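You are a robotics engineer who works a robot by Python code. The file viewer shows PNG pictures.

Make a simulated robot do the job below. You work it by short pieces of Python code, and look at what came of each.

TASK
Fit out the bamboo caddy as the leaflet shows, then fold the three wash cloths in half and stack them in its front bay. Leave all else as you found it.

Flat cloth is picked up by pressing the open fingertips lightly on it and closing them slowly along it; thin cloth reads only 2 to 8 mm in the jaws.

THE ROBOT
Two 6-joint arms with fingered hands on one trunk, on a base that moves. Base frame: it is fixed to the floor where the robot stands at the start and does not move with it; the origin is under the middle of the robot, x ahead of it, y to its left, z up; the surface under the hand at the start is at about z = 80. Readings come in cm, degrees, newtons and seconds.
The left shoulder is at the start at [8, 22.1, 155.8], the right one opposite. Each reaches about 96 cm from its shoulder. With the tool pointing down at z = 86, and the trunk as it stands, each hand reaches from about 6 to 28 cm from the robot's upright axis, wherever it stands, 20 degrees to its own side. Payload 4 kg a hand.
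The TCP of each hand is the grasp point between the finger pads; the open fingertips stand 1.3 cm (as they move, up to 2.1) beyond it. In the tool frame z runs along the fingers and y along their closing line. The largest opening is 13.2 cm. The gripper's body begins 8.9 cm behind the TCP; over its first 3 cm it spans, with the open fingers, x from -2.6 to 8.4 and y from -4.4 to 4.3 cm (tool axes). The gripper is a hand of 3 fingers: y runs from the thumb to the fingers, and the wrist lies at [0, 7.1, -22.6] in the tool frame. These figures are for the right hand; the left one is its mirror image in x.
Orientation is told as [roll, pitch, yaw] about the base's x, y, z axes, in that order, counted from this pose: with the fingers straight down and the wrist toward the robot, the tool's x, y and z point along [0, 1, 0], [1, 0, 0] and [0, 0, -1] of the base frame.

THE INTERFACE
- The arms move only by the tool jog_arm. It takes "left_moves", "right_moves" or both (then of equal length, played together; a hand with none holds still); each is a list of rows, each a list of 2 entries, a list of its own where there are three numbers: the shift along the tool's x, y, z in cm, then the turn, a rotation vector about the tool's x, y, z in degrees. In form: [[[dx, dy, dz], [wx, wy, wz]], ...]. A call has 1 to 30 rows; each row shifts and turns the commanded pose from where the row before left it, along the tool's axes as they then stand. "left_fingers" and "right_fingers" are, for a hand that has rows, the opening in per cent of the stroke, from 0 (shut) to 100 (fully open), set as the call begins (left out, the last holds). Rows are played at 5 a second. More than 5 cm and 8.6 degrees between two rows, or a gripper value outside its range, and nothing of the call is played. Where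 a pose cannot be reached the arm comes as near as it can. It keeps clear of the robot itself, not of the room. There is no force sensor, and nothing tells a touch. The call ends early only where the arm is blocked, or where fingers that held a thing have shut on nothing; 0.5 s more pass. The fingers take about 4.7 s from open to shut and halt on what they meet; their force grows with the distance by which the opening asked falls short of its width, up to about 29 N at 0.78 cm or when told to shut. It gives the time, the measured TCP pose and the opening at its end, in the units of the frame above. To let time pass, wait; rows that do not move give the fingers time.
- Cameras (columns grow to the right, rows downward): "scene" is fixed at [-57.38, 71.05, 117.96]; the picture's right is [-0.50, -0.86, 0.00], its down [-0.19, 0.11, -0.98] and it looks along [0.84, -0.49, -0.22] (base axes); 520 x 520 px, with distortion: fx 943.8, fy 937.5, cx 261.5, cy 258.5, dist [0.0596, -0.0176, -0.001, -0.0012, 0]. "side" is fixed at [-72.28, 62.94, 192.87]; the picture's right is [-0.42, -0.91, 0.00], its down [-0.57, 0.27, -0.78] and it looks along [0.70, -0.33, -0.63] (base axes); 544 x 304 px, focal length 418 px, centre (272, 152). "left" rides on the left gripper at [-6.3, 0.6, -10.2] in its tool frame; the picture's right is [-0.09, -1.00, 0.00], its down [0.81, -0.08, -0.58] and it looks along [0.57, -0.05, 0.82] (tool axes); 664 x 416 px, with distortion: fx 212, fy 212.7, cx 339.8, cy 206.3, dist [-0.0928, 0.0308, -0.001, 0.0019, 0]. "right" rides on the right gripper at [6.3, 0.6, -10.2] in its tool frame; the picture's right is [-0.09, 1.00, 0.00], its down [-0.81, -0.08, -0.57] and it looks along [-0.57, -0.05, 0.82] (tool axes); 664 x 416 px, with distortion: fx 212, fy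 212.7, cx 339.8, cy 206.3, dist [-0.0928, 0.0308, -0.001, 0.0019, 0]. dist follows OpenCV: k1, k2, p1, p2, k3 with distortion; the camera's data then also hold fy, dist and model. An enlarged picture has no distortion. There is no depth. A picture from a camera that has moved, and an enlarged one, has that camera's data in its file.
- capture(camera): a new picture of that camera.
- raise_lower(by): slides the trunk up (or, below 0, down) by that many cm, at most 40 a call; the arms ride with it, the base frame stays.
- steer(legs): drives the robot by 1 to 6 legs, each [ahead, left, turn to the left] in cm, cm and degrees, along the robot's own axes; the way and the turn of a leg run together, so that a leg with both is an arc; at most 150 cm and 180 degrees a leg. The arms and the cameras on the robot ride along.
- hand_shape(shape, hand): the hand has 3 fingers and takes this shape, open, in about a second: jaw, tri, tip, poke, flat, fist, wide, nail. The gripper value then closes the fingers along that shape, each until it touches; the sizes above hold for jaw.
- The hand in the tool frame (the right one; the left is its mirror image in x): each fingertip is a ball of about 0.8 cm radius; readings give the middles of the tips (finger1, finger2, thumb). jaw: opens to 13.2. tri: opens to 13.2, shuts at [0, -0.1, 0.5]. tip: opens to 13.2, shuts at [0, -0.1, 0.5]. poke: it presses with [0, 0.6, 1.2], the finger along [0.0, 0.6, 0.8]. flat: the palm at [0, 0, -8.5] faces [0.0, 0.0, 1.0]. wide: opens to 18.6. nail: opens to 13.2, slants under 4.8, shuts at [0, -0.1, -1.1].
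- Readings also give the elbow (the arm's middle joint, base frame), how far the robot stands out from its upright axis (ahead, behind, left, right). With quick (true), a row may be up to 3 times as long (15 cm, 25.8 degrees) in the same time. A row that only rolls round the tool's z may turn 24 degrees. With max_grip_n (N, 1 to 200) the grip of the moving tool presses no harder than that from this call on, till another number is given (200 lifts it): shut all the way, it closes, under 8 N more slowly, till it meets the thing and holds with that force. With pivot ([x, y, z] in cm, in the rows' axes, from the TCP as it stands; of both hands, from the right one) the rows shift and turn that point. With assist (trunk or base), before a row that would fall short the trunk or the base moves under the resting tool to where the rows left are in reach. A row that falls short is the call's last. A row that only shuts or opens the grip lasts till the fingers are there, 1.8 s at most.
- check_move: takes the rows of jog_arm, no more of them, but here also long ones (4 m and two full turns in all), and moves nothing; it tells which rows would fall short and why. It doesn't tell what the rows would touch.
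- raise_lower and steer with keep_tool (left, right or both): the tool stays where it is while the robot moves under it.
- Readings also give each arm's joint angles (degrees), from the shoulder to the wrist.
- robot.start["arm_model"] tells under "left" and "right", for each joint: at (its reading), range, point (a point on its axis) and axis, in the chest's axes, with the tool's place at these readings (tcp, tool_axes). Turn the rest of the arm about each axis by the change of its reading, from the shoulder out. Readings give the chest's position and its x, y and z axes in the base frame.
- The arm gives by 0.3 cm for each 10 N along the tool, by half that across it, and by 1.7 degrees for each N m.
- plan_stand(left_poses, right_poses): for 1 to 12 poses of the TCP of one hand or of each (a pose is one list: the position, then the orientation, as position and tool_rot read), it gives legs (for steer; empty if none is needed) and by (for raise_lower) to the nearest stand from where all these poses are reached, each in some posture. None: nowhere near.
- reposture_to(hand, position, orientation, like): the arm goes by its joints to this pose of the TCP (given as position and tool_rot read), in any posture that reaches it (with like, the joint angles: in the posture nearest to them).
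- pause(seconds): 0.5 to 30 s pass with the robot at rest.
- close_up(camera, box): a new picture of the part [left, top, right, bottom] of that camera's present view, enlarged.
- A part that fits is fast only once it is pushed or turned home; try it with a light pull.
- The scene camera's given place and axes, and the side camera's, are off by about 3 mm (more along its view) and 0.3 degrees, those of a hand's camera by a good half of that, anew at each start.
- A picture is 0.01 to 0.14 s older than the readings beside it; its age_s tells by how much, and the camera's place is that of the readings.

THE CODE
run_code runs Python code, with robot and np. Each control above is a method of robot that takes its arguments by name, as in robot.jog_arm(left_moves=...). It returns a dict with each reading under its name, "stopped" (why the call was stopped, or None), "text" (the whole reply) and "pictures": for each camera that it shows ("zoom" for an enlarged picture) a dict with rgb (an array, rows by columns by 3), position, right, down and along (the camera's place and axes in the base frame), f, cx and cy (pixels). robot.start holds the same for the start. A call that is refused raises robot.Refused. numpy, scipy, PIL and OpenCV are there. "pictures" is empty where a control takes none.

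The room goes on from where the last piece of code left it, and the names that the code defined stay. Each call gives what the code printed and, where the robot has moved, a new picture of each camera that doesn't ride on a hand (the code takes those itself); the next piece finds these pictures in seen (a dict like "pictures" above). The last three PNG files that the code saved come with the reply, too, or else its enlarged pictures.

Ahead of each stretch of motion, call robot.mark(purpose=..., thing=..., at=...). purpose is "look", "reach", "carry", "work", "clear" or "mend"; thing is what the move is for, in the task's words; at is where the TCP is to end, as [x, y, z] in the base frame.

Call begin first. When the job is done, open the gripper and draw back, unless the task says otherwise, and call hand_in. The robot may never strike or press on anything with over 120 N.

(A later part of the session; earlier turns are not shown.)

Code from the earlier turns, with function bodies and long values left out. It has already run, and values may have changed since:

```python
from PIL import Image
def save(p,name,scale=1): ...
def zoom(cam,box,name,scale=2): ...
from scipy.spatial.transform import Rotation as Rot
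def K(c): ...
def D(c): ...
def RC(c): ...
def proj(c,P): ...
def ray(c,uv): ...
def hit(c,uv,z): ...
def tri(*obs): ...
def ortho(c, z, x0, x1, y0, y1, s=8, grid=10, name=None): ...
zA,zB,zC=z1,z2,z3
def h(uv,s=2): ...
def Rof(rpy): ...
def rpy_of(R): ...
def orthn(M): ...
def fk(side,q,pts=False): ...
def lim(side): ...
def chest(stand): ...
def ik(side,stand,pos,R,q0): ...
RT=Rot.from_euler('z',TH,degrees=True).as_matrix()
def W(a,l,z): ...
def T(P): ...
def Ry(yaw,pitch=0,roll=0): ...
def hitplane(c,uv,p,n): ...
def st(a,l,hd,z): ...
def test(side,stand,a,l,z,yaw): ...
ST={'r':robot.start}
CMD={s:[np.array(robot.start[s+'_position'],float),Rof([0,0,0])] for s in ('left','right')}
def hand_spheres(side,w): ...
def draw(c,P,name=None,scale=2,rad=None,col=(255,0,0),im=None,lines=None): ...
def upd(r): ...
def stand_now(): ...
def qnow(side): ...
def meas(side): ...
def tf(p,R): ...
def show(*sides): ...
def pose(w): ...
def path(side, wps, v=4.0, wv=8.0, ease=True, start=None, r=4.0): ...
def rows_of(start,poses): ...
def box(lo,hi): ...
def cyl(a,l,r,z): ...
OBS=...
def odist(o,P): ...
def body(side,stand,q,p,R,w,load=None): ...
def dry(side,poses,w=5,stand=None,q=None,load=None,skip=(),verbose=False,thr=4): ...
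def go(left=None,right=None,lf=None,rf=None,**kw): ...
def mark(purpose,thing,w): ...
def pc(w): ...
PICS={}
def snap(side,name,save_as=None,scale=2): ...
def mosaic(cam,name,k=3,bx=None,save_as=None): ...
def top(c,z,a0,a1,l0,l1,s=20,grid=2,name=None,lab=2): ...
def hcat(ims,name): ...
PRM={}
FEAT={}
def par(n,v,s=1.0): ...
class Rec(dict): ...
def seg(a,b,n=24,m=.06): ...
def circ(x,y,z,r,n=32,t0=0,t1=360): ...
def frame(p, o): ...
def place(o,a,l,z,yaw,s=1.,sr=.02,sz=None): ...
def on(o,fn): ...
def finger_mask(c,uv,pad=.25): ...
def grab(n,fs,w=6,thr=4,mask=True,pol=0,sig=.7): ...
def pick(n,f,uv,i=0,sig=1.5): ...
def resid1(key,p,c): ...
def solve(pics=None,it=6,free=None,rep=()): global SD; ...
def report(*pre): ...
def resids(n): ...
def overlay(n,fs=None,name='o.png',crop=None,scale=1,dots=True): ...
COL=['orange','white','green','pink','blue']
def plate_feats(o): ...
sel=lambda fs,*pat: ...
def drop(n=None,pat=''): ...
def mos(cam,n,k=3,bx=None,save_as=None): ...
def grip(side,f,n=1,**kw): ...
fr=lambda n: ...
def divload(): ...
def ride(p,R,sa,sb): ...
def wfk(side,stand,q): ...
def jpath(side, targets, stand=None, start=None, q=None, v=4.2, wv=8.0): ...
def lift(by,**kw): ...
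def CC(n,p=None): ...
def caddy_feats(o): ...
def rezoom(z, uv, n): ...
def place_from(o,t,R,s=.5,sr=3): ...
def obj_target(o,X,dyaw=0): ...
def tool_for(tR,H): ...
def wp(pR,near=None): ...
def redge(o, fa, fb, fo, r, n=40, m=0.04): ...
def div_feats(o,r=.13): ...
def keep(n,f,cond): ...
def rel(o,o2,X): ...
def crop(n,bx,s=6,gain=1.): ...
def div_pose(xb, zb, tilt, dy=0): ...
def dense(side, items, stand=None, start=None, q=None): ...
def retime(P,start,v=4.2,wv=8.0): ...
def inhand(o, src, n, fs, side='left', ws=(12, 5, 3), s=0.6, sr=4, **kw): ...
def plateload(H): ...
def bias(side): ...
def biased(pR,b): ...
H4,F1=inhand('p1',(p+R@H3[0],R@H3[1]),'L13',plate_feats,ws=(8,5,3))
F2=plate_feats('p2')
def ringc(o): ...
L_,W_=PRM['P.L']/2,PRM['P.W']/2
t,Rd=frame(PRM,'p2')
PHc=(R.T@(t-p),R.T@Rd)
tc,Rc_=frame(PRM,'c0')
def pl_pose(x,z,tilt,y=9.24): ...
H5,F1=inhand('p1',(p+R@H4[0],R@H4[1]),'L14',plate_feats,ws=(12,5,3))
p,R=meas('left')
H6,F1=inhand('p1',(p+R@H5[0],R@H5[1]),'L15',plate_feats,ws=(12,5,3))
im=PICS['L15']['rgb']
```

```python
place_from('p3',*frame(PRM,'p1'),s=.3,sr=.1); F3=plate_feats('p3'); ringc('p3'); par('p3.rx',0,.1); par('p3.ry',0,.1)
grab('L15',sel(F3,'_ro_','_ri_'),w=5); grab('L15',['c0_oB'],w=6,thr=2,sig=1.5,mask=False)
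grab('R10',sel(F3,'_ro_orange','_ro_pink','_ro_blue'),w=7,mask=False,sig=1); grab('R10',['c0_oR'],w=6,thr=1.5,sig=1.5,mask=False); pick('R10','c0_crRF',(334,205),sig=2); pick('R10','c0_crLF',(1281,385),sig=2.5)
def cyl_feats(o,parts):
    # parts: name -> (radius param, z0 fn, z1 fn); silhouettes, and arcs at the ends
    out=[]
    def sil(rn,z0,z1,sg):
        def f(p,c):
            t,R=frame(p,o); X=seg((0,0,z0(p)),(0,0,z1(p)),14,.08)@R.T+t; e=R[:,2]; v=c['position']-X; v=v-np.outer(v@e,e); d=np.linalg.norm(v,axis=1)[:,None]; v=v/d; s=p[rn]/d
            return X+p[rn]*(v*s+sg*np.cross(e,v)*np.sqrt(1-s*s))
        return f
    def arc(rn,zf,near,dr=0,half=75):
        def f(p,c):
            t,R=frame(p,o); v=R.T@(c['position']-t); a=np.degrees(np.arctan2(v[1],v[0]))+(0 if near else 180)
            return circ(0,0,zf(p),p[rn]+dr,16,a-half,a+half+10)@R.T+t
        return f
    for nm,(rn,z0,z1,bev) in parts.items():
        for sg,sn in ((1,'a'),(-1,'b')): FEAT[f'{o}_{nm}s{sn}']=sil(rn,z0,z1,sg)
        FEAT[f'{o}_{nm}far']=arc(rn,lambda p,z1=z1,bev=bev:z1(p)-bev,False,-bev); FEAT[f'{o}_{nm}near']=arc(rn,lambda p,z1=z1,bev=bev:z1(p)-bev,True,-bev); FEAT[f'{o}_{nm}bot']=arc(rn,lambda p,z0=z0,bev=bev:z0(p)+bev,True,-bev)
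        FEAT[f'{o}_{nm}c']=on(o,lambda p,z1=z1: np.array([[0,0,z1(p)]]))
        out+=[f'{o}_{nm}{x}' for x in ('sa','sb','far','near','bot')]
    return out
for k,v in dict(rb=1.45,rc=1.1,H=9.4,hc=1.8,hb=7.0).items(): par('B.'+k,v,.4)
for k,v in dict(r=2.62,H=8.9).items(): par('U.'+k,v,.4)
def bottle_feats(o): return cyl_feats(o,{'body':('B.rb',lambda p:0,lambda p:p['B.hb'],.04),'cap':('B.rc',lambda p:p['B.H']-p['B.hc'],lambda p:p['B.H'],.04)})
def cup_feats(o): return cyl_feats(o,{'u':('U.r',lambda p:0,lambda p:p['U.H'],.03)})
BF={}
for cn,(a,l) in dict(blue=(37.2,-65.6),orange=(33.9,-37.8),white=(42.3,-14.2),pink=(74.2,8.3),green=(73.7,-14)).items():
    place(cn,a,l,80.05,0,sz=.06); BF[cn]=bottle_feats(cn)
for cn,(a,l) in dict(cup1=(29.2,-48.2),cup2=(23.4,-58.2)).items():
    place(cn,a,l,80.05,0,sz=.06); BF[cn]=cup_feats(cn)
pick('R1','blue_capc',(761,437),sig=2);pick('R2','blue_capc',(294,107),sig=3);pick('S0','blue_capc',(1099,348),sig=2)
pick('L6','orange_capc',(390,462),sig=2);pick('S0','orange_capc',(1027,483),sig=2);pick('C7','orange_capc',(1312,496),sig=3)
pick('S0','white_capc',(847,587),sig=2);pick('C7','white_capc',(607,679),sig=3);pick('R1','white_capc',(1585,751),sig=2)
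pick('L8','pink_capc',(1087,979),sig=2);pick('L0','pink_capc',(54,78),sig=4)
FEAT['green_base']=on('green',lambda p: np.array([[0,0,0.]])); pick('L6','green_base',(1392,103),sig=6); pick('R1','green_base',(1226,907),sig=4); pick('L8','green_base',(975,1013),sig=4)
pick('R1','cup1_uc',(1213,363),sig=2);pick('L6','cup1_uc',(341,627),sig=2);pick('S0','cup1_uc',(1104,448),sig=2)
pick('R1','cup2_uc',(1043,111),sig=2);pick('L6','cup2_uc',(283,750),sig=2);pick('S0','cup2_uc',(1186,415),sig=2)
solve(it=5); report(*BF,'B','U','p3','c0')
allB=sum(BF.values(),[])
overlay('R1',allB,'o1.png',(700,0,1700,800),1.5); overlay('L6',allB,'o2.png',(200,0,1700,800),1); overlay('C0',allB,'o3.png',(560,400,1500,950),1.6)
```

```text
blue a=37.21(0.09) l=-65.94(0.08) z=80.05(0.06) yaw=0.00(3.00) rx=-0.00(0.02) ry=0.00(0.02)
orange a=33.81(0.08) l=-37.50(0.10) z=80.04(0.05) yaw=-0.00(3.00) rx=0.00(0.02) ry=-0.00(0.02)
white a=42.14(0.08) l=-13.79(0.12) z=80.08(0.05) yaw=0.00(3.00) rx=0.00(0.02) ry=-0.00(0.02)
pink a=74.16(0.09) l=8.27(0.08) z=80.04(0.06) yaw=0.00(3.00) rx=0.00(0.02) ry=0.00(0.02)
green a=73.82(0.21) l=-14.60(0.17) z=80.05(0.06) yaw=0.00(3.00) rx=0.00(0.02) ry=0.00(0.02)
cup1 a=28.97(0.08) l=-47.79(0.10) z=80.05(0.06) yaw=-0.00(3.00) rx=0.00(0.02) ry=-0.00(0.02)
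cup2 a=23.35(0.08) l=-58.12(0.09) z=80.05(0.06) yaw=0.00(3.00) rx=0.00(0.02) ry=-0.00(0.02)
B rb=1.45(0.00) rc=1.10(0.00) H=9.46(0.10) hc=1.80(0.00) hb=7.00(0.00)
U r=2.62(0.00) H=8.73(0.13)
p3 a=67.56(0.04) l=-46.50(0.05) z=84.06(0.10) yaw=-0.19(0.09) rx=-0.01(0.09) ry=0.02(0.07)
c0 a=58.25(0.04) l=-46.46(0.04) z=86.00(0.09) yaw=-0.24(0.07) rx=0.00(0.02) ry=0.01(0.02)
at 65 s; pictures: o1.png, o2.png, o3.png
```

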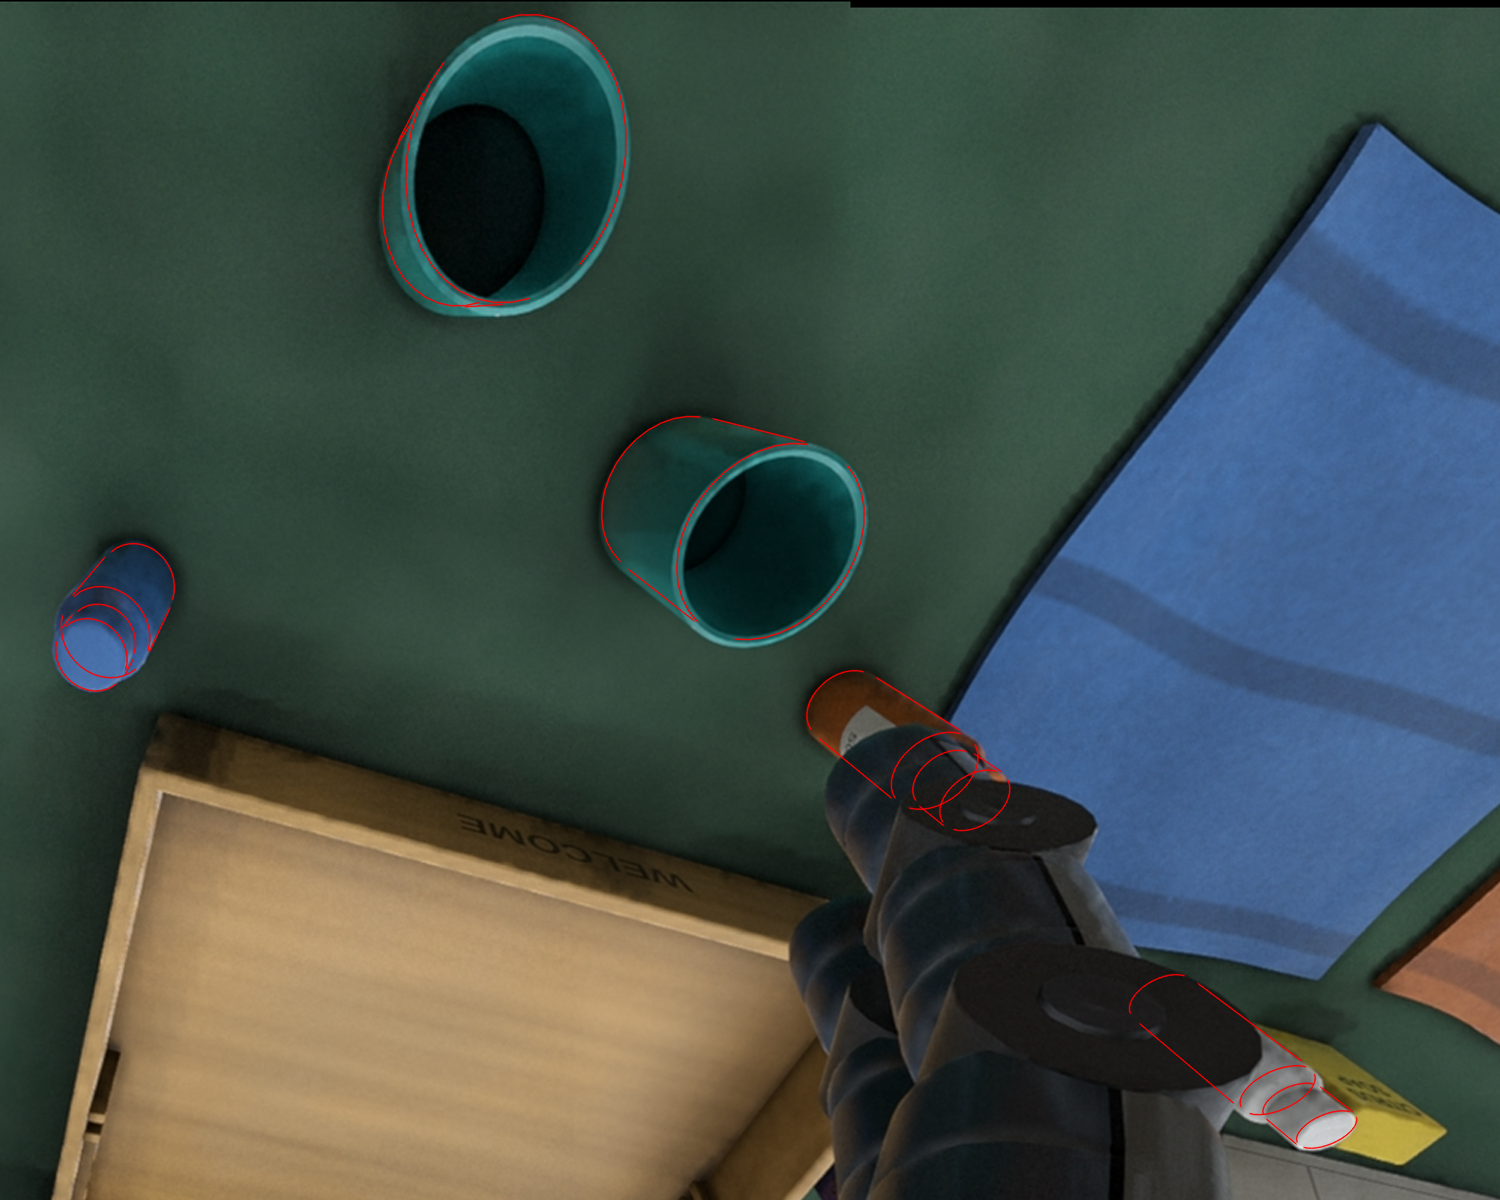

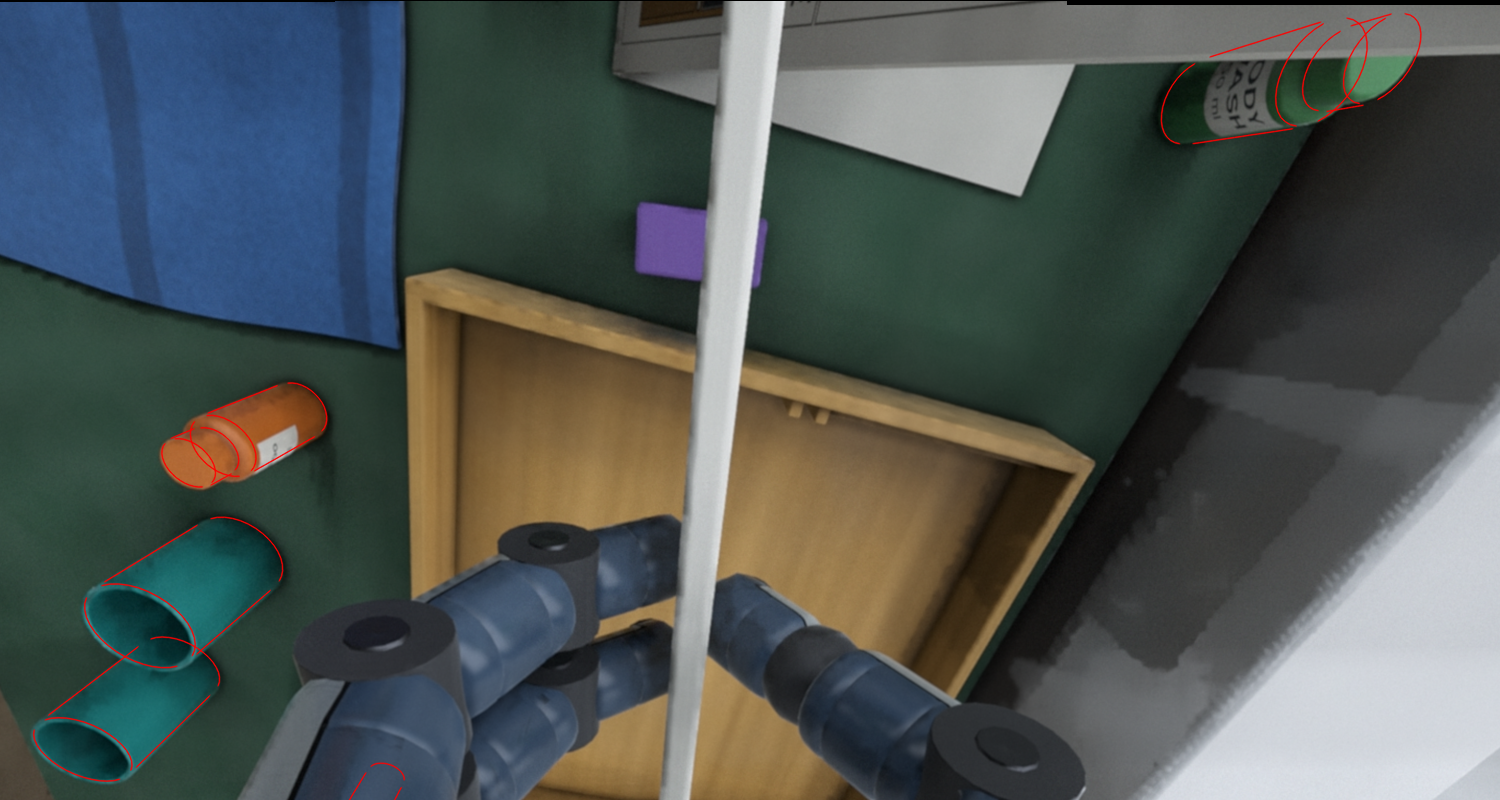

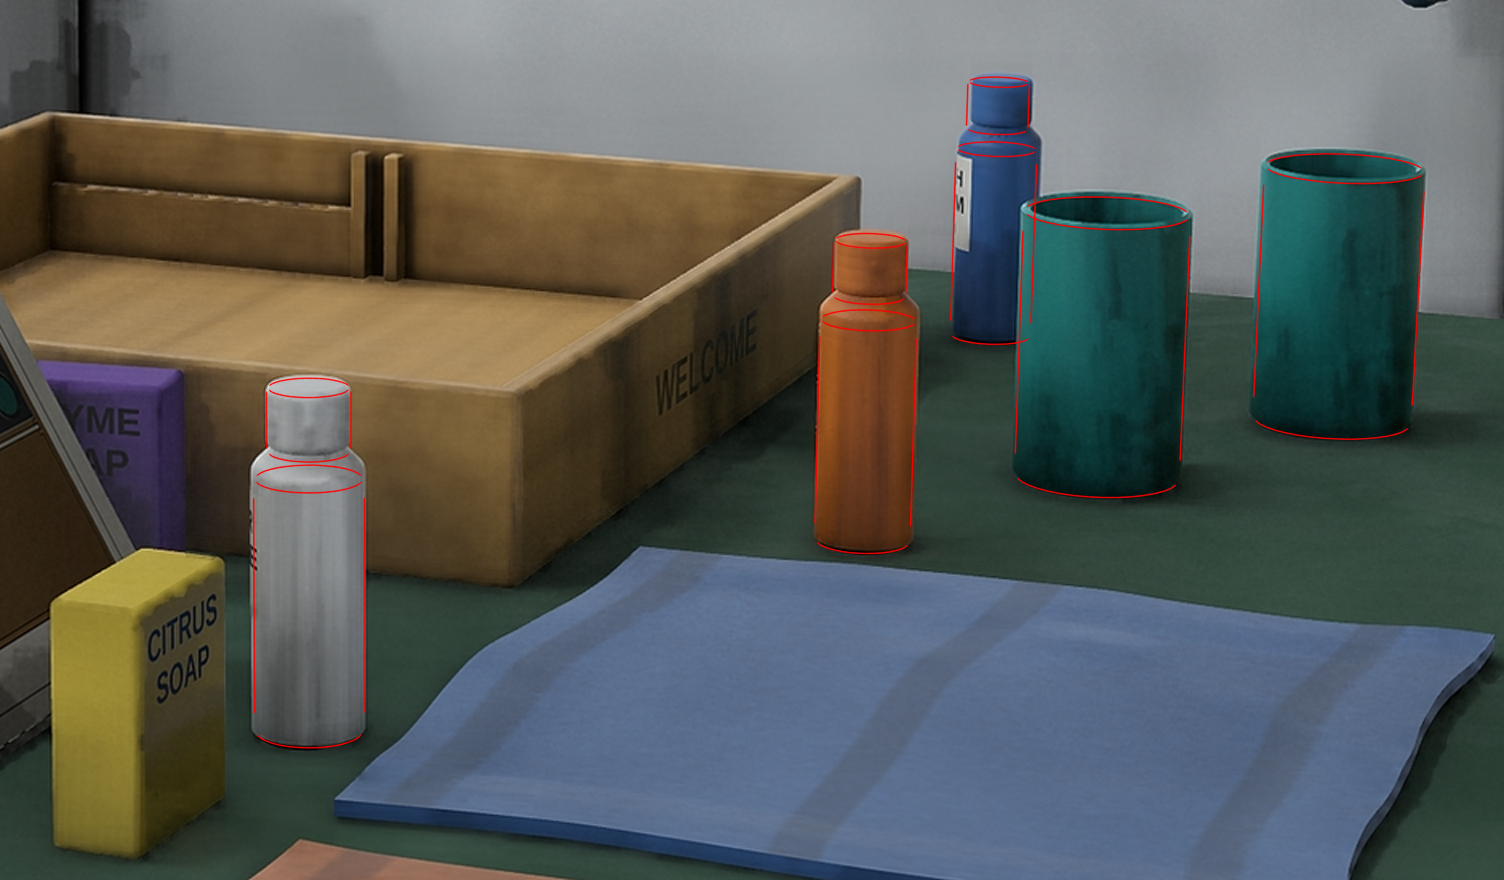

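```python
drop('S0','_capc'); drop('S0','_uc'); drop(None,'_uc'); drop(None,'green_base')
PRM['B.rb']=1.48; PRM['U.r']=2.68; PRM['U.H']=8.8; PRM['B.H']=9.52
def bsel(o,*k): return [o+'_'+x for x in k]
ALLB=('bodysa','bodysb','bodybot','capsa','capsb','capfar'); ALLU=('usa','usb','ubot','ufar')
for w in (5,3):
    grab('R1',bsel('blue','bodysa','bodysb','bodybot','capfar')+bsel('cup1',*ALLU)+bsel('cup2','ubot','ufar')+bsel('orange','bodybot')+bsel('white','capfar'),w=w,thr=1.5,sig=1)
    grab('R2',bsel('blue','capfar'),w=w,sig=1.5)
    grab('L6',bsel('orange',*ALLB)+bsel('cup1',*ALLU)+bsel('cup2','usa','usb','ufar')+bsel('green','bodysa','bodysb','bodybot','capfar'),w=w,thr=1.5,sig=1,mask=False)
    for k in ('bodysa','bodysb','bodybot','capfar'): keep('L6','green_'+k,lambda u,v:v>68)
    grab('C0',bsel('orange',*ALLB)+bsel('white',*ALLB)+bsel('cup1','usa','usb','ufar')+bsel('cup2','usa','usb','ufar')+bsel('blue','capsa','capsb','capfar'),w=w,thr=1.5,sig=1)
    grab('L8',bsel('pink',*ALLB)+bsel('green','bodybot','bodysa','bodysb'),w=w,thr=1.5,sig=1,mask=False); grab('L0',bsel('pink','bodysa','bodysb','bodybot','capfar'),w=w*1.3,thr=1.5,sig=1.3)
    solve(it=3)
report(*BF,'B','U','p3','c0','left','right')
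X,e=tri((CC('S2'),(790,22)),(CC('C0'),rezoom(zC,h((200,42)),'C0'))); print('parapet corner',T(X),e)
c=CC('S0'); c2=CC('L8')
def plane_line(c,u1,u2): n=np.cross(ray(c,u1),ray(c,u2)); return n,n@c['position']
n1,d1=plane_line(c,(0,866),(470,497)); n2,d2=plane_line(c2,(1400,975),(1790,612))
for l in (20,-14):
    X=np.linalg.solve(np.array([n1,n2,RT[:,1]]),[d1,d2,l]); print('parapet edge',T(X))
X,e=tri((CC('S2'),(637,196)),(CC('L6'),(1788,48))); print('leaflet TR',T(X),e)
```

```text
blue a=37.12(0.06) l=-66.03(0.06) z=80.05(0.04) yaw=0.00(3.00) rx=-0.00(0.02) ry=-0.00(0.02)
orange a=33.79(0.05) l=-37.51(0.05) z=80.09(0.03) yaw=0.00(3.00) rx=0.00(0.02) ry=-0.00(0.02)
white a=42.16(0.05) l=-13.74(0.07) z=80.08(0.04) yaw=0.00(3.00) rx=0.00(0.02) ry=-0.00(0.02)
pink a=74.15(0.04) l=8.24(0.05) z=80.14(0.04) yaw=-0.00(3.00) rx=0.00(0.02) ry=-0.00(0.02)
green a=73.77(0.04) l=-14.43(0.05) z=79.97(0.05) yaw=0.00(3.00) rx=-0.00(0.02) ry=-0.00(0.02)
cup1 a=29.00(0.06) l=-47.77(0.05) z=80.01(0.04) yaw=0.00(3.00) rx=-0.00(0.02) ry=0.00(0.02)
cup2 a=23.40(0.06) l=-58.09(0.06) z=80.02(0.04) yaw=0.00(3.00) rx=0.00(0.02) ry=-0.00(0.02)
B rb=1.51(0.01) rc=1.11(0.01) H=9.46(0.02) hc=1.80(0.40) hb=7.00(0.40)
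U r=2.71(0.01) H=8.84(0.05)
p3 a=67.58(0.04) l=-46.49(0.05) z=84.01(0.06) yaw=-0.20(0.08) rx=-0.00(0.09) ry=0.02(0.07)
c0 a=58.25(0.04) l=-46.45(0.04) z=85.95(0.03) yaw=-0.26(0.06) rx=-0.00(0.02) ry=0.01(0.02)
left 0=0.13(0.03) 1=-0.01(0.04) 2=-0.15(0.04) 3=0.05(0.05) 4=-0.10(0.05) 5=0.10(0.05)
right 0=-0.04(0.07) 1=-0.24(0.06) 2=-0.09(0.07) 3=0.08(0.07) 4=0.15(0.07) 5=-0.18(0.06)
parapet corner [ 80.74 -79.77  94.59] [0.05 0.05]
parapet edge [76.64 20.   97.41]
parapet edge [ 72.53 -14.   100.23]
leaflet TR [ 63.8  -19.41 106.37] [0.07 0.07]
at 65 s; pictures: none, as the robot has not moved
```

```python
for c,uv in ((CC('S0'),(0,866)),(CC('S0'),(470,497)),(CC('L8'),(1400,975)),(CC('L8'),(1790,612)),(CC('L6'),(1300,860)),(CC('L6'),(1790,295))):
    print(T(hitplane(c,uv,W(80.5,0,0),RT[:,0])))
print('table back edge',T(hit(CC('L8'),(1150,820),80)),T(hit(CC('L8'),(1585,10),80)))
OBS['parapet']=box((80.3,-100,0),(100,200,95.6)); OBS['wall']=box((5,-100,0),(100,-79,250)); OBS['plate']=box((61,-63.3,80),(73.8,-29.6,84.05)); OBS['knob']=cyl(66.4,-46.5,1,86.9)
def bpos(o): return np.array([PRM[o+'.a'],PRM[o+'.l'],80.05])
for cn in COL: b=bpos(cn); OBS[cn]=cyl(b[0],b[1],1.5,89.5)
def hole(cn): return T(FEAT['p3_c_'+cn](PRM,None)[0])
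def cap_grasp(b,psi,pitch=-4,roll=0,zg=8.5,y=.12):
    R=Ry(psi,pitch,roll); return wp((W(b[0],b[1],b[2]+zg)-R@np.array([0,y,.45]),R),psi)
s=stand_now()
for zc in (149,152,155):
    S=s[:3]+(zc,)
    for cn in ('green','pink'):
        for psi in (70,90,110,130):
            w=cap_grasp(bpos(cn),psi); print(zc,cn,psi,end=' '); dry('left',[pose(w)],w=3.5,stand=S,q=np.array([10,35,50,35,-70,90]),thr=6,skip=(cn,))
for zc in (149,146):
    S=s[:3]+(zc,)
    for cn in ('green','pink'):
        for psi in (90,110,130,150):
            b=hole(cn); b[2]=80.7; w=cap_grasp(b,psi); print(zc,'hole',cn,psi,end=' '); dry('left',[pose(w)],w=3.5,stand=S,q=np.array([-30,45,30,35,-50,110]),thr=1)
```

```text
[80.5  50.69 94.73]
[80.5  -5.33 92.8 ]
[80.5  20.08 95.12]
[80.5  35.14 94.95]
[ 80.5  -45.84  95.77]
[ 80.5  -19.21  94.89]
table back edge [79.82 10.74 80.  ] [79.52 47.63 80.  ]
149 green 70 left n 1 ikerr 0.00 margin (19.3, 4, 0) maxdq 0 qend [  9.  33.  51.  34. -96.  71.] {'parapet': (2.3, 0, 28), 'leaflet': (2.0, 0, 39)}
149 green 90 left n 1 ikerr 0.00 margin (28.5, 4, 0) maxdq 0 qend [  9.  28.  58.  36. -86.  89.] {'parapet': (2.3, 0, 28), 'leaflet': (1.1, 0, 39)}
149 green 110 left n 1 ikerr 0.00 margin (38.6, 4, 0) maxdq 0 qend [  9.  25.  64.  34. -76. 107.] {'parapet': (2.3, 0, 28), 'leaflet': (0.9, 0, 39)}
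149 green 130 left n 1 ikerr 0.00 margin (45.5, 5, 0) maxdq 0 qend [  8.  22.  68.  28. -67. 126.] {'parapet': (2.4, 0, 28), 'leaflet': (0.5, 0, 41)}
149 pink 70 left n 1 ikerr 0.00 margin (18.3, 4, 0) maxdq 0 qend [ 31.  46.  26.  27. -97.  47.] {'parapet': (2.3, 0, 28), 'leaflet': (4.3, 0, 39)}
149 pink 90 left n 1 ikerr 0.00 margin (22.5, 4, 0) maxdq 0 qend [ 32.  40.  38.  33. -93.  66.] {'parapet': (2.3, 0, 28), 'leaflet': (2.7, 0, 39)}
149 pink 110 left n 1 ikerr 0.00 margin (30.3, 4, 0) maxdq 0 qend [ 32.  35.  47.  36. -85.  84.] {'parapet': (2.3, 0, 28), 'leaflet': (1.9, 0, 39)}
149 pink 130 left n 1 ikerr 0.00 margin (39.7, 4, 0) maxdq 0 qend [ 32.  30.  55.  35. -75. 102.] {'parapet': (2.3, 0, 8), 'leaflet': (1.2, 0, 41)}
152 green 70 left n 1 ikerr 0.00 margin (25.0, 4, 0) maxdq 0 qend [  9.  35.  42.  34. -90.  67.] {'parapet': (2.3, 0, 28), 'leaflet': (3.2, 0, 39)}
152 green 90 left n 1 ikerr 0.00 margin (33.4, 4, 0) maxdq 0 qend [  9.  30.  50.  36. -82.  85.] {'parapet': (2.3, 0, 28), 'leaflet': (2.2, 0, 39)}
152 green 110 left n 1 ikerr 0.00 margin (43.3, 4, 0) maxdq 0 qend [  9.  26.  57.  35. -72. 103.] {'parapet': (2.3, 0, 28), 'leaflet': (1.7, 0, 41)}
152 green 130 left n 1 ikerr 0.00 margin (48.5, 5, 0) maxdq 0 qend [  8.  23.  62.  29. -62. 124.] {'parapet': (2.4, 0, 28), 'leaflet': (1.1, 0, 41)}
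152 pink 70 left n 1 ikerr 0.75 margin (10.1, 2, 0) maxdq 0 qend [ 31.  51.  12.  26. -87.  42.] {'parapet': (2.3, 0, 28), 'leaflet': (5.8, 0, 41)}
152 pink 90 left n 1 ikerr 0.00 margin (19.2, 2, 0) maxdq 0 qend [ 32.  46.  21.  33. -83.  60.] {'parapet': (2.3, 0, 28), 'leaflet': (4.6, 0, 41)}
152 pink 110 left n 1 ikerr 0.00 margin (35.2, 2, 0) maxdq 0 qend [ 32.  37.  37.  37. -79.  80.] {'parapet': (2.3, 0, 28), 'leaflet': (2.9, 0, 41)}
152 pink 130 left n 1 ikerr 0.00 margin (44.5, 2, 0) maxdq 0 qend [ 32.  32.  47.  36. -70.  98.] {'parapet': (2.3, 0, 8), 'leaflet': (1.9, 0, 41)}
155 green 70 left n 1 ikerr 0.00 margin (25.5, 2, 0) maxdq 0 qend [  9.  40.  27.  34. -82.  62.] {'parapet': (2.3, 0, 28), 'leaflet': (4.8, 0, 39)}
155 green 90 left n 1 ikerr 0.00 margin (37.9, 2, 0) maxdq 0 qend [  9.  33.  40.  37. -76.  80.] {'parapet': (2.3, 0, 28), 'leaflet': (3.5, 0, 39)}
155 green 110 left n 1 ikerr 0.00 margin (46.1, 2, 0) maxdq 0 qend [  9.  28.  48.  37. -66.  99.] {'parapet': (2.3, 0, 28), 'leaflet': (2.4, 0, 41)}
155 green 130 left n 1 ikerr 0.00 margin (51.9, 2, 0) maxdq 0 qend [  8.  24.  54.  31. -57. 120.] {'parapet': (2.4, 0, 28), 'leaflet': (1.8, 0, 41)}
155 pink 70 left n 1 ikerr 1.93 margin (10.1, 2, 0) maxdq 0 qend [ 31.  48.  12.  27. -83.  41.] {'parapet': (2.3, 0, 28), 'leaflet': (5.9, 0, 41)}
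155 pink 90 left n 1 ikerr 1.05 margin (10.1, 2, 0) maxdq 0 qend [ 32.  48.  12.  34. -75.  55.] {'parapet': (2.3, 0, 28), 'leaflet': (5.2, 0, 41)}
155 pink 110 left n 1 ikerr 0.02 margin (10.1, 2, 0) maxdq 0 qend [ 32.  47.  12.  40. -67.  70.] {'parapet': (2.3, 0, 28), 'leaflet': (4.5, 0, 27)}
155 pink 130 left n 1 ikerr 0.00 margin (33.0, 2, 0) maxdq 0 qend [ 32.  36.  35.  38. -64.  93.] {'parapet': (2.3, 0, 8), 'leaflet': (2.8, 0, 41)}
149 hole green 90 left n 1 ikerr 0.00 margin (17.4, 2, 0) maxdq 0 qend [-22.  50.  19.  38. -55. 104.] {}
149 hole green 110 left n 1 ikerr 0.00 margin (32.1, 2, 0) maxdq 0 qend [-23.  43.  34.  27. -50. 131.] {}
149 hole green 130 left n 1 ikerr 0.00 margin (13.3, 5, 0) maxdq 0 qend [-25.  40.  39.  13. -45. 159.] {}
149 hole green 150 left n 1 ikerr 2.90 margin (0.0, 2, 0) maxdq 0 qend [-24.  58.   2.  11. -26. 172.] {}
149 hole pink 90 left n 1 ikerr 2.12 margin (10.1, 2, 0) maxdq 0 qend [-27.  54.  12.  40. -46. 104.] {}
149 hole pink 110 left n 1 ikerr 1.34 margin (10.1, 2, 0) maxdq 0 qend [-28.  54.  12.  31. -36. 127.] {}
149 hole pink 130 left n 1 ikerr 0.91 margin (10.1, 2, 0) maxdq 0 qend [-29.  54.  12.  13. -30. 161.] {}
149 hole pink 150 left n 1 ikerr 3.61 margin (0.0, 5, 0) maxdq 0 qend [-27.  58.   2.  13. -22. 172.] {}
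146 hole green 90 left n 1 ikerr 0.00 margin (34.4, 2, 0) maxdq 0 qend [-22.  44.  36.  34. -64. 112.] {}
146 hole green 110 left n 1 ikerr 0.00 margin (37.4, 5, 0) maxdq 0 qend [-23.  40.  44.  25. -57. 135.] {}
146 hole green 130 left n 1 ikerr 0.00 margin (11.4, 5, 0) maxdq 0 qend [-25.  38.  48.  11. -52. 161.] {}
146 hole green 150 left n 1 ikerr 3.71 margin (0.0, 2, 0) maxdq 0 qend [-24.  60.   2.  10. -31. 172.] {}
146 hole pink 90 left n 1 ikerr 1.06 margin (10.1, 2, 0) maxdq 0 qend [-27.  57.  12.  38. -50. 107.] {}
146 hole pink 110 left n 1 ikerr 0.26 margin (10.1, 2, 0) maxdq 0 qend [-28.  57.  12.  29. -40. 130.] {}
146 hole pink 130 left n 1 ikerr 0.00 margin (8.4, 5, 0) maxdq 0 qend [-29.  52.  22.  10. -38. 164.] {}
146 hole pink 150 left n 1 ikerr 3.70 margin (0.0, 2, 0) maxdq 0 qend [-27.  61.   2.  13. -26. 172.] {}
at 65 s; pictures: none, as the robot has not moved
```

```python
w0=wp(CMD['left'],90); w0[2]=86.25; s0_=pose(w0)
Gg=cap_grasp(bpos('green'),64); print(Gg)
pl=path('left',[w0+[0,0,10,0,0,0],(74,-32,98,76,-4),Gg+[0,0,7,0,0,0]],r=[4,6],v=3.5,start=s0_)
dry('left',pl,w=3.7,thr=5)
dry('left',path('left',[Gg],start=pl[-1],v=2),w=3.7,thr=5,q=np.array([10,35,50,35,-90,70]))
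ck=robot.check_move(left_moves=rows_of(CMD['left'],pl))['text']; print(ck)
```

```text
[ 73.71 -14.57  88.99  64.    -4.     0.  ]
left n 15 ikerr 0.00 margin (6.1, 4, 14) maxdq 8 qend [   9.   32.   64.   34. -109.   73.] {'parapet': (3.5, 14, 19), 'divider': (3.9, 0, 18), 'plate': (1.8, 0, 23), 'knob': (0.7, 0, 21)}
left n 6 ikerr 0.00 margin (6.9, 4, 0) maxdq 4 qend [  9.  34.  49.  33. -98.  66.] {'parapet': (2.3, 5, 28), 'leaflet': (2.2, 5, 37), 'green': (-0.1, 4, 22)}
every row is in reach
left fingertips at the last pose, as now bent (base frame): [[68.3, 34.6, 95.6], [65.9, 34.3, 95.5], [67.6, 31.9, 95.5]]
at 65 s; pictures: scene, side
```

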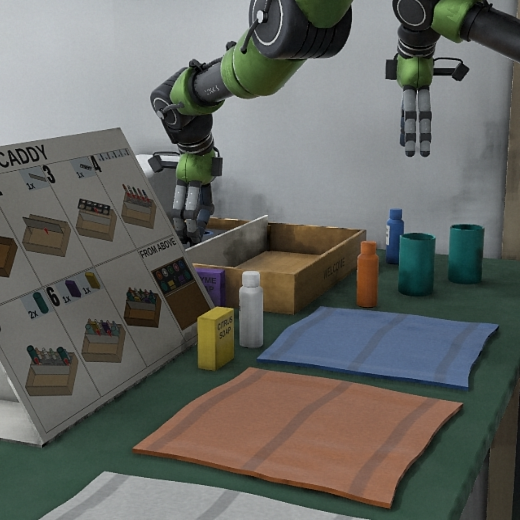

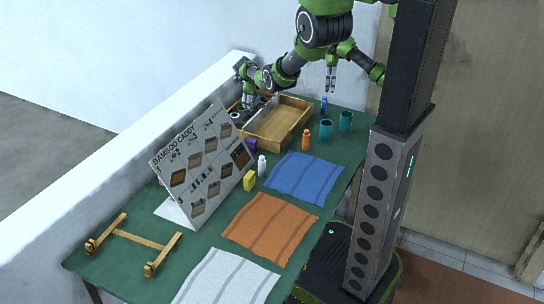

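```python
mark('clear','insert plate',w0+[0,0,10,0,0,0])
go(left=[s0_,s0_,s0_,s0_],lf=pc(3.7))
mark('reach','green bottle',Gg)
go(left=pl); show('left')
mos('left','L16',3,(150,0,520,300)); overlay('L16',BF['green'],'o1.png')
mos('side','S5',5,(100,30,330,170),'m2.png');
```

```text
left meas [ 73.65 -14.52  95.94  64.3   -4.     0.1 ] cmd [ 73.71 -14.57  95.99  64.    -4.     0.  ] w 3.78 q [   8.7   30.9   65.9   34.6 -109.5   74. ]
t 70.0 stopped None stand [  6.93 -28.32 149.02] -10.19
at 70 s; pictures: scene, side, o1.png, m2.png
```

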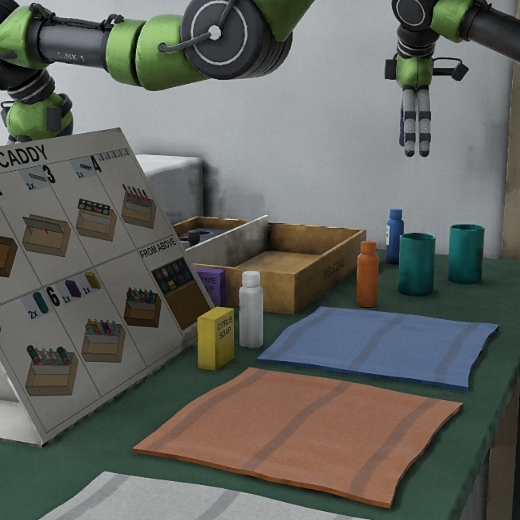

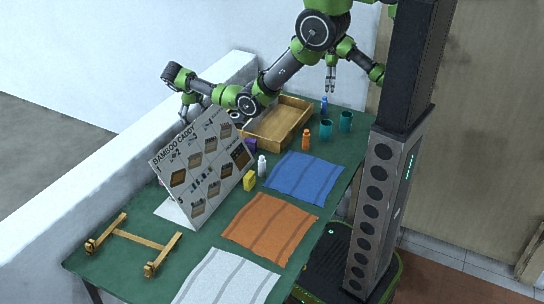

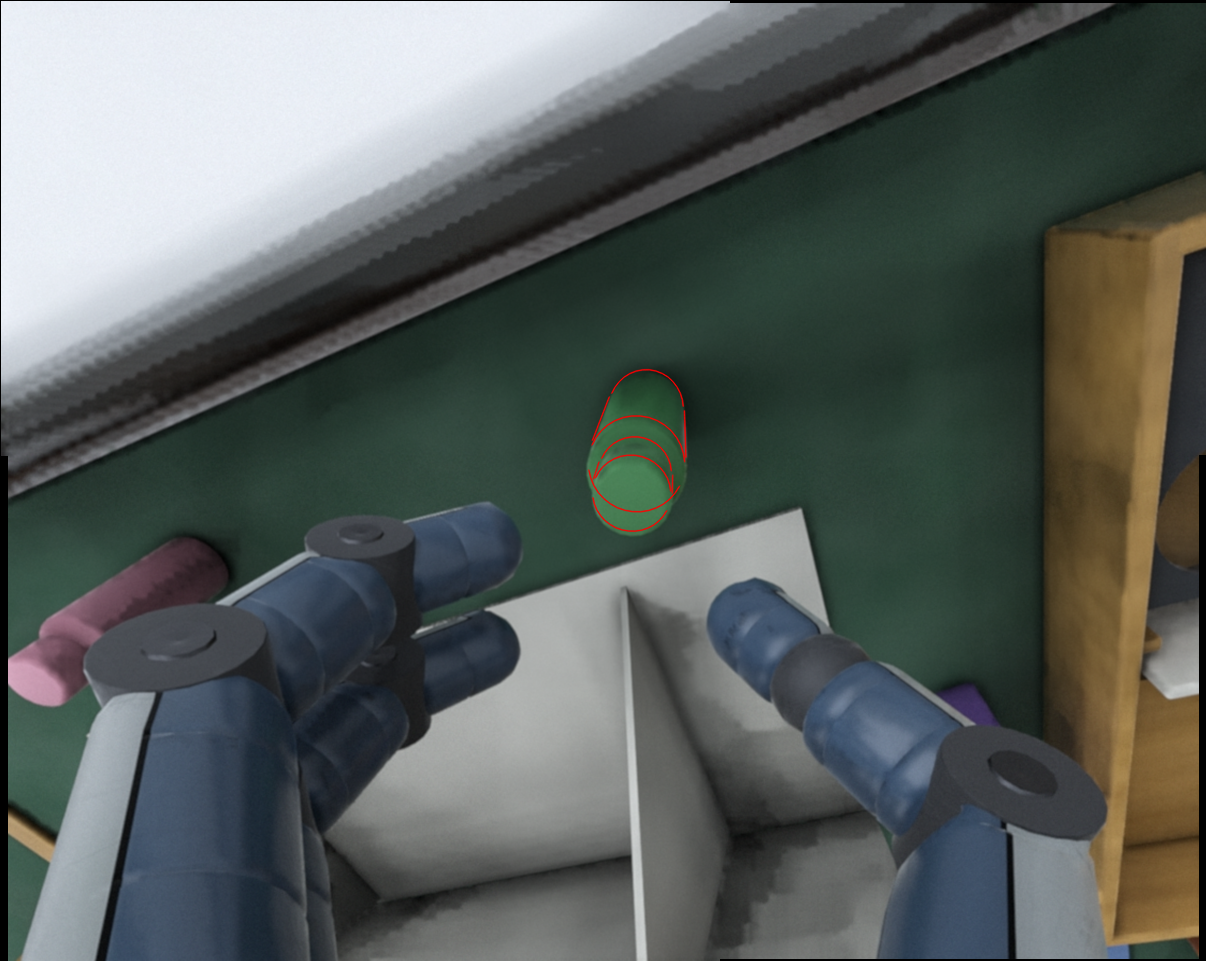

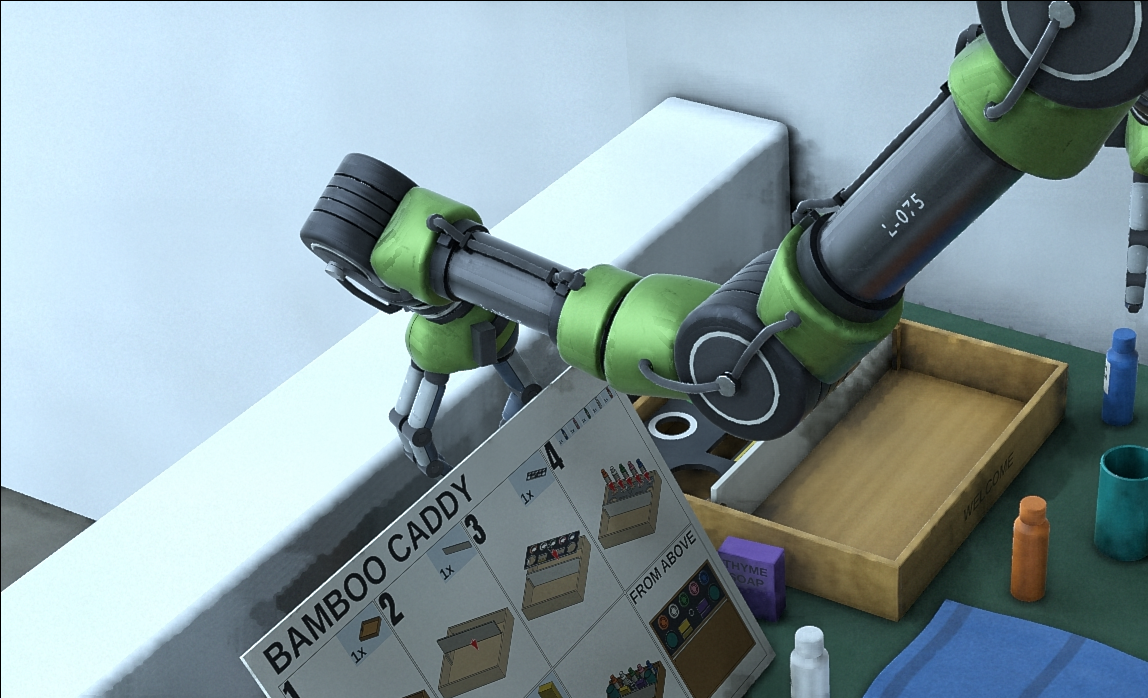

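```python
def refine(n,o,keys,ws=(6,3),**kw):
    for w in ws:
        grab(n,bsel(o,*keys),w=w,thr=1.5,sig=1,**kw); solve(it=2)
refine('L16','green',('bodysa','bodysb','bodybot','capfar')); report('green','B','L16')
print('parapet edge if z=95',T(hit(CC('L16'),(450,150),95)),T(hit(CC('L16'),(10,350),95)))
def to_meas(side,w):  # aim so that the told pose lands on w
    return wp(biased(pose(w),bias(side)),w[3])
Gg=to_meas('left',cap_grasp(bpos('green'),64))
go(left=path('left',[Gg],v=2)); show('left')
grip('left',0,max_grip_n=12); show('left'); print(ST['r']['left_fingertips'])
mos('left','L17',3,(230,100,450,300)); overlay('L17',BF['green'],'o1.png',scale=1.5)
```

```text
green a=73.74(0.04) l=-14.42(0.04) z=80.00(0.04) yaw=-0.00(3.00) rx=0.00(0.02) ry=-0.00(0.02)
B rb=1.51(0.01) rc=1.12(0.01) H=9.46(0.02) hc=1.80(0.40) hb=7.00(0.40)
L16 0=-0.01(0.05) 1=-0.06(0.05) 2=0.02(0.05) 3=-0.02(0.09) 4=0.00(0.09) 5=-0.00(0.10)
parapet edge if z=95 [ 81.16 -14.74  95.  ] [81.49 -6.24 95.  ]
left meas [ 73.72 -14.62  89.    63.8   -4.     0.2 ] cmd [ 73.72 -14.61  89.04  63.7   -4.    -0.1 ] w 3.78 q [  8.6  32.8  51.1  32.7 -99.1  66.3]
t 71.8 stopped None stand [  6.93 -28.32 149.02] -10.2
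left meas [ 73.73 -14.64  88.98  63.8   -4.     0.1 ] cmd [ 73.72 -14.61  89.04  63.7   -4.    -0.1 ] w 1.54 q [  8.5  32.8  51.1  32.7 -99.   66.3]
t 73.6 stopped None stand [  6.94 -28.32 149.02] -10.2
[[-1.19, 1.62, 0.47], [1.23, 1.64, 0.44], [0.01, -1.37, 0.32]]
at 74 s; pictures: scene, side, o1.png
```

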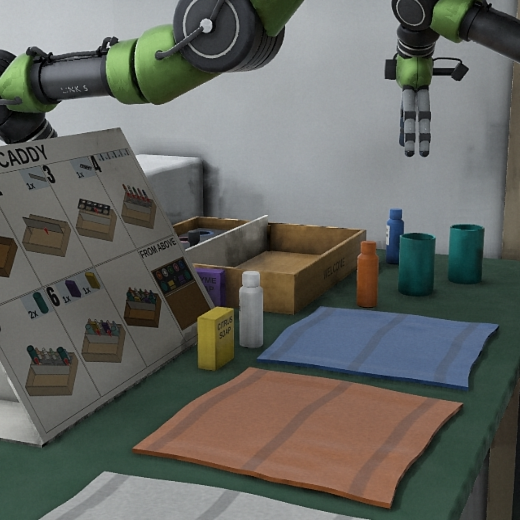

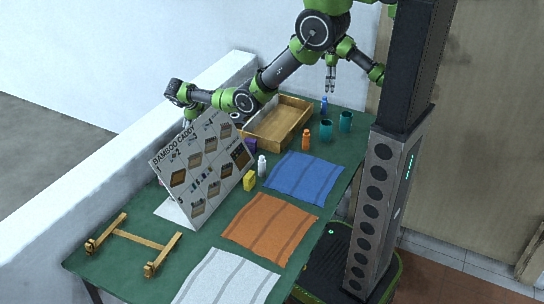

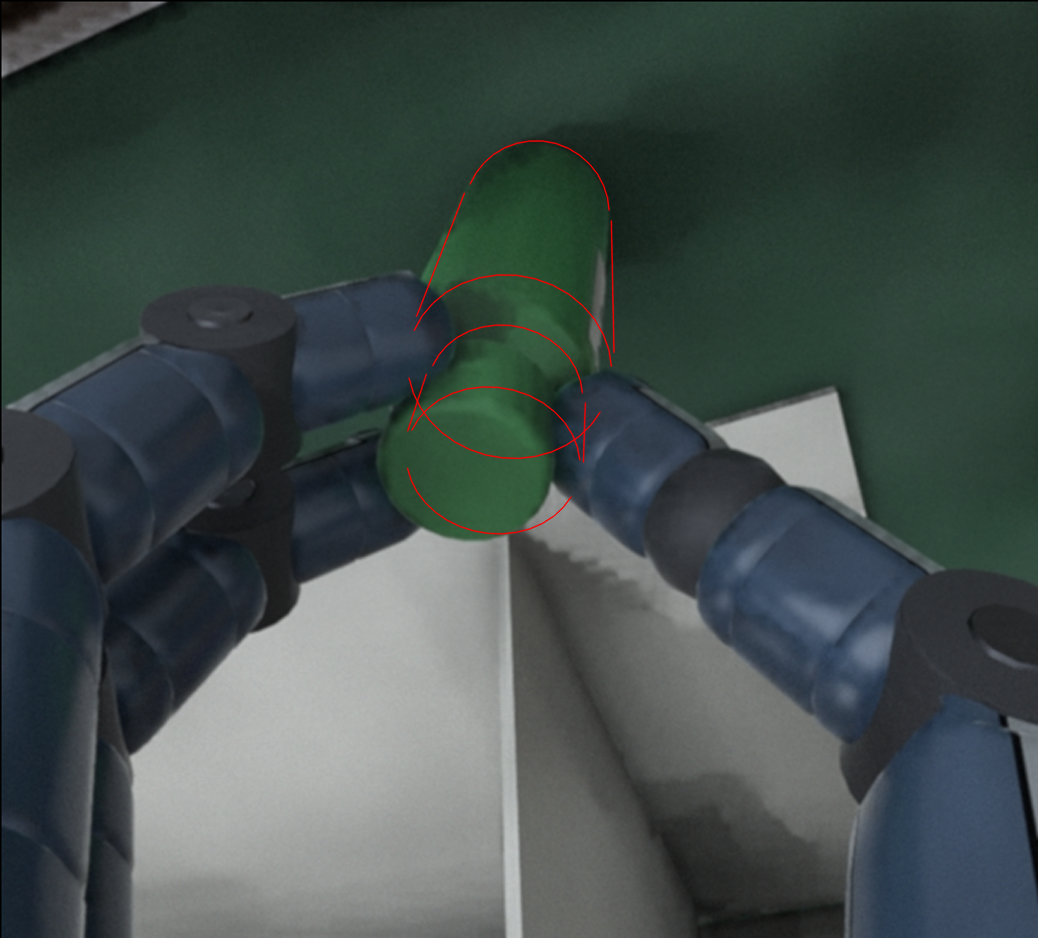

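```python
def botload(H,r=1.5,h=9.4):
    X=np.array([(0,0,z) for z in np.linspace(r*.6,h-3,6)]); return np.c_[X@H[1].T+H[0],np.full(len(X),r)]
def hold_guess(pitch=-5.5,y=.45,zg=8.5):
    Rb=Ry(90,pitch).T@RT@Rot.from_euler('z',-90,degrees=True).as_matrix(); return np.array([0,y,.45])-Rb[:,2]*zg,Rb
def upright(H,P,psi):
    # tool pose that stands the held thing upright with its base at P (table frame), tool yaw psi
    R0=Ry(psi); a=R0@H[1][:,2]; ax=np.cross(a,[0,0,1]); R=Rot.from_rotvec(ax/np.linalg.norm(ax)*np.arcsin(np.linalg.norm(ax))).as_matrix()@R0
    return wp((W(*P)-R@H[0],R),psi)
HB=hold_guess(); hg=hole('green'); hv=upright(HB,hg+[0,0,1.6],105); print(hg,hv)
mark('carry','green bottle',hv-[0,0,5,0,0,0])
pl=path('left',[Gg+[0,0,9.5,6,0,0],hv+[0,0,4.2,0,0,0],hv],r=[4,2.5],v=3.2,wv=6)
dry('left',pl,w=1.5,load=botload(HB),thr=4,skip=('green',))
go(left=pl); show('left'); print(ST['r']['left_fingertips'])
mos('left','L18',4,(180,60,500,290),'m1.png'); mos('right','R11',6,(300,250,420,340),'m2.png'); mos('scene','C8',6,(150,150,240,260),'m3.png');
```

```text
[ 71.17 -46.5   84.  ] [ 71.3  -46.97  94.5  105.    -5.5   -0.  ]
left n 16 ikerr 0.00 margin (7.5, 4, 3) maxdq 7 qend [-23.  41.  45.  25. -62. 131.] {'parapet': (3.1, 0, 10), 'table': (0.6, 0, 30), 'leaflet': (2.7, 0, 43), 'cadB': (1.1, 15, 30), 'cadL': (3.0, 7, 30), 'plate': (0.9, 15, 30), 'knob': (2.3, 15, 30)}
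left meas [ 71.32 -47.04  94.35 105.    -5.7   -0.2 ] cmd [ 71.3  -46.97  94.5  105.    -5.5   -0.  ] w 1.54 q [-23.7  40.7  46.5  24.6 -62.1 132.1]
t 77.9 stopped None stand [  6.92 -28.45 149.02] -10.2
[[-1.23, 1.52, 0.39], [1.23, 1.64, 0.44], [0.01, -1.37, 0.32]]
at 78 s; pictures: scene, side, m1.png, m2.png, m3.png
```

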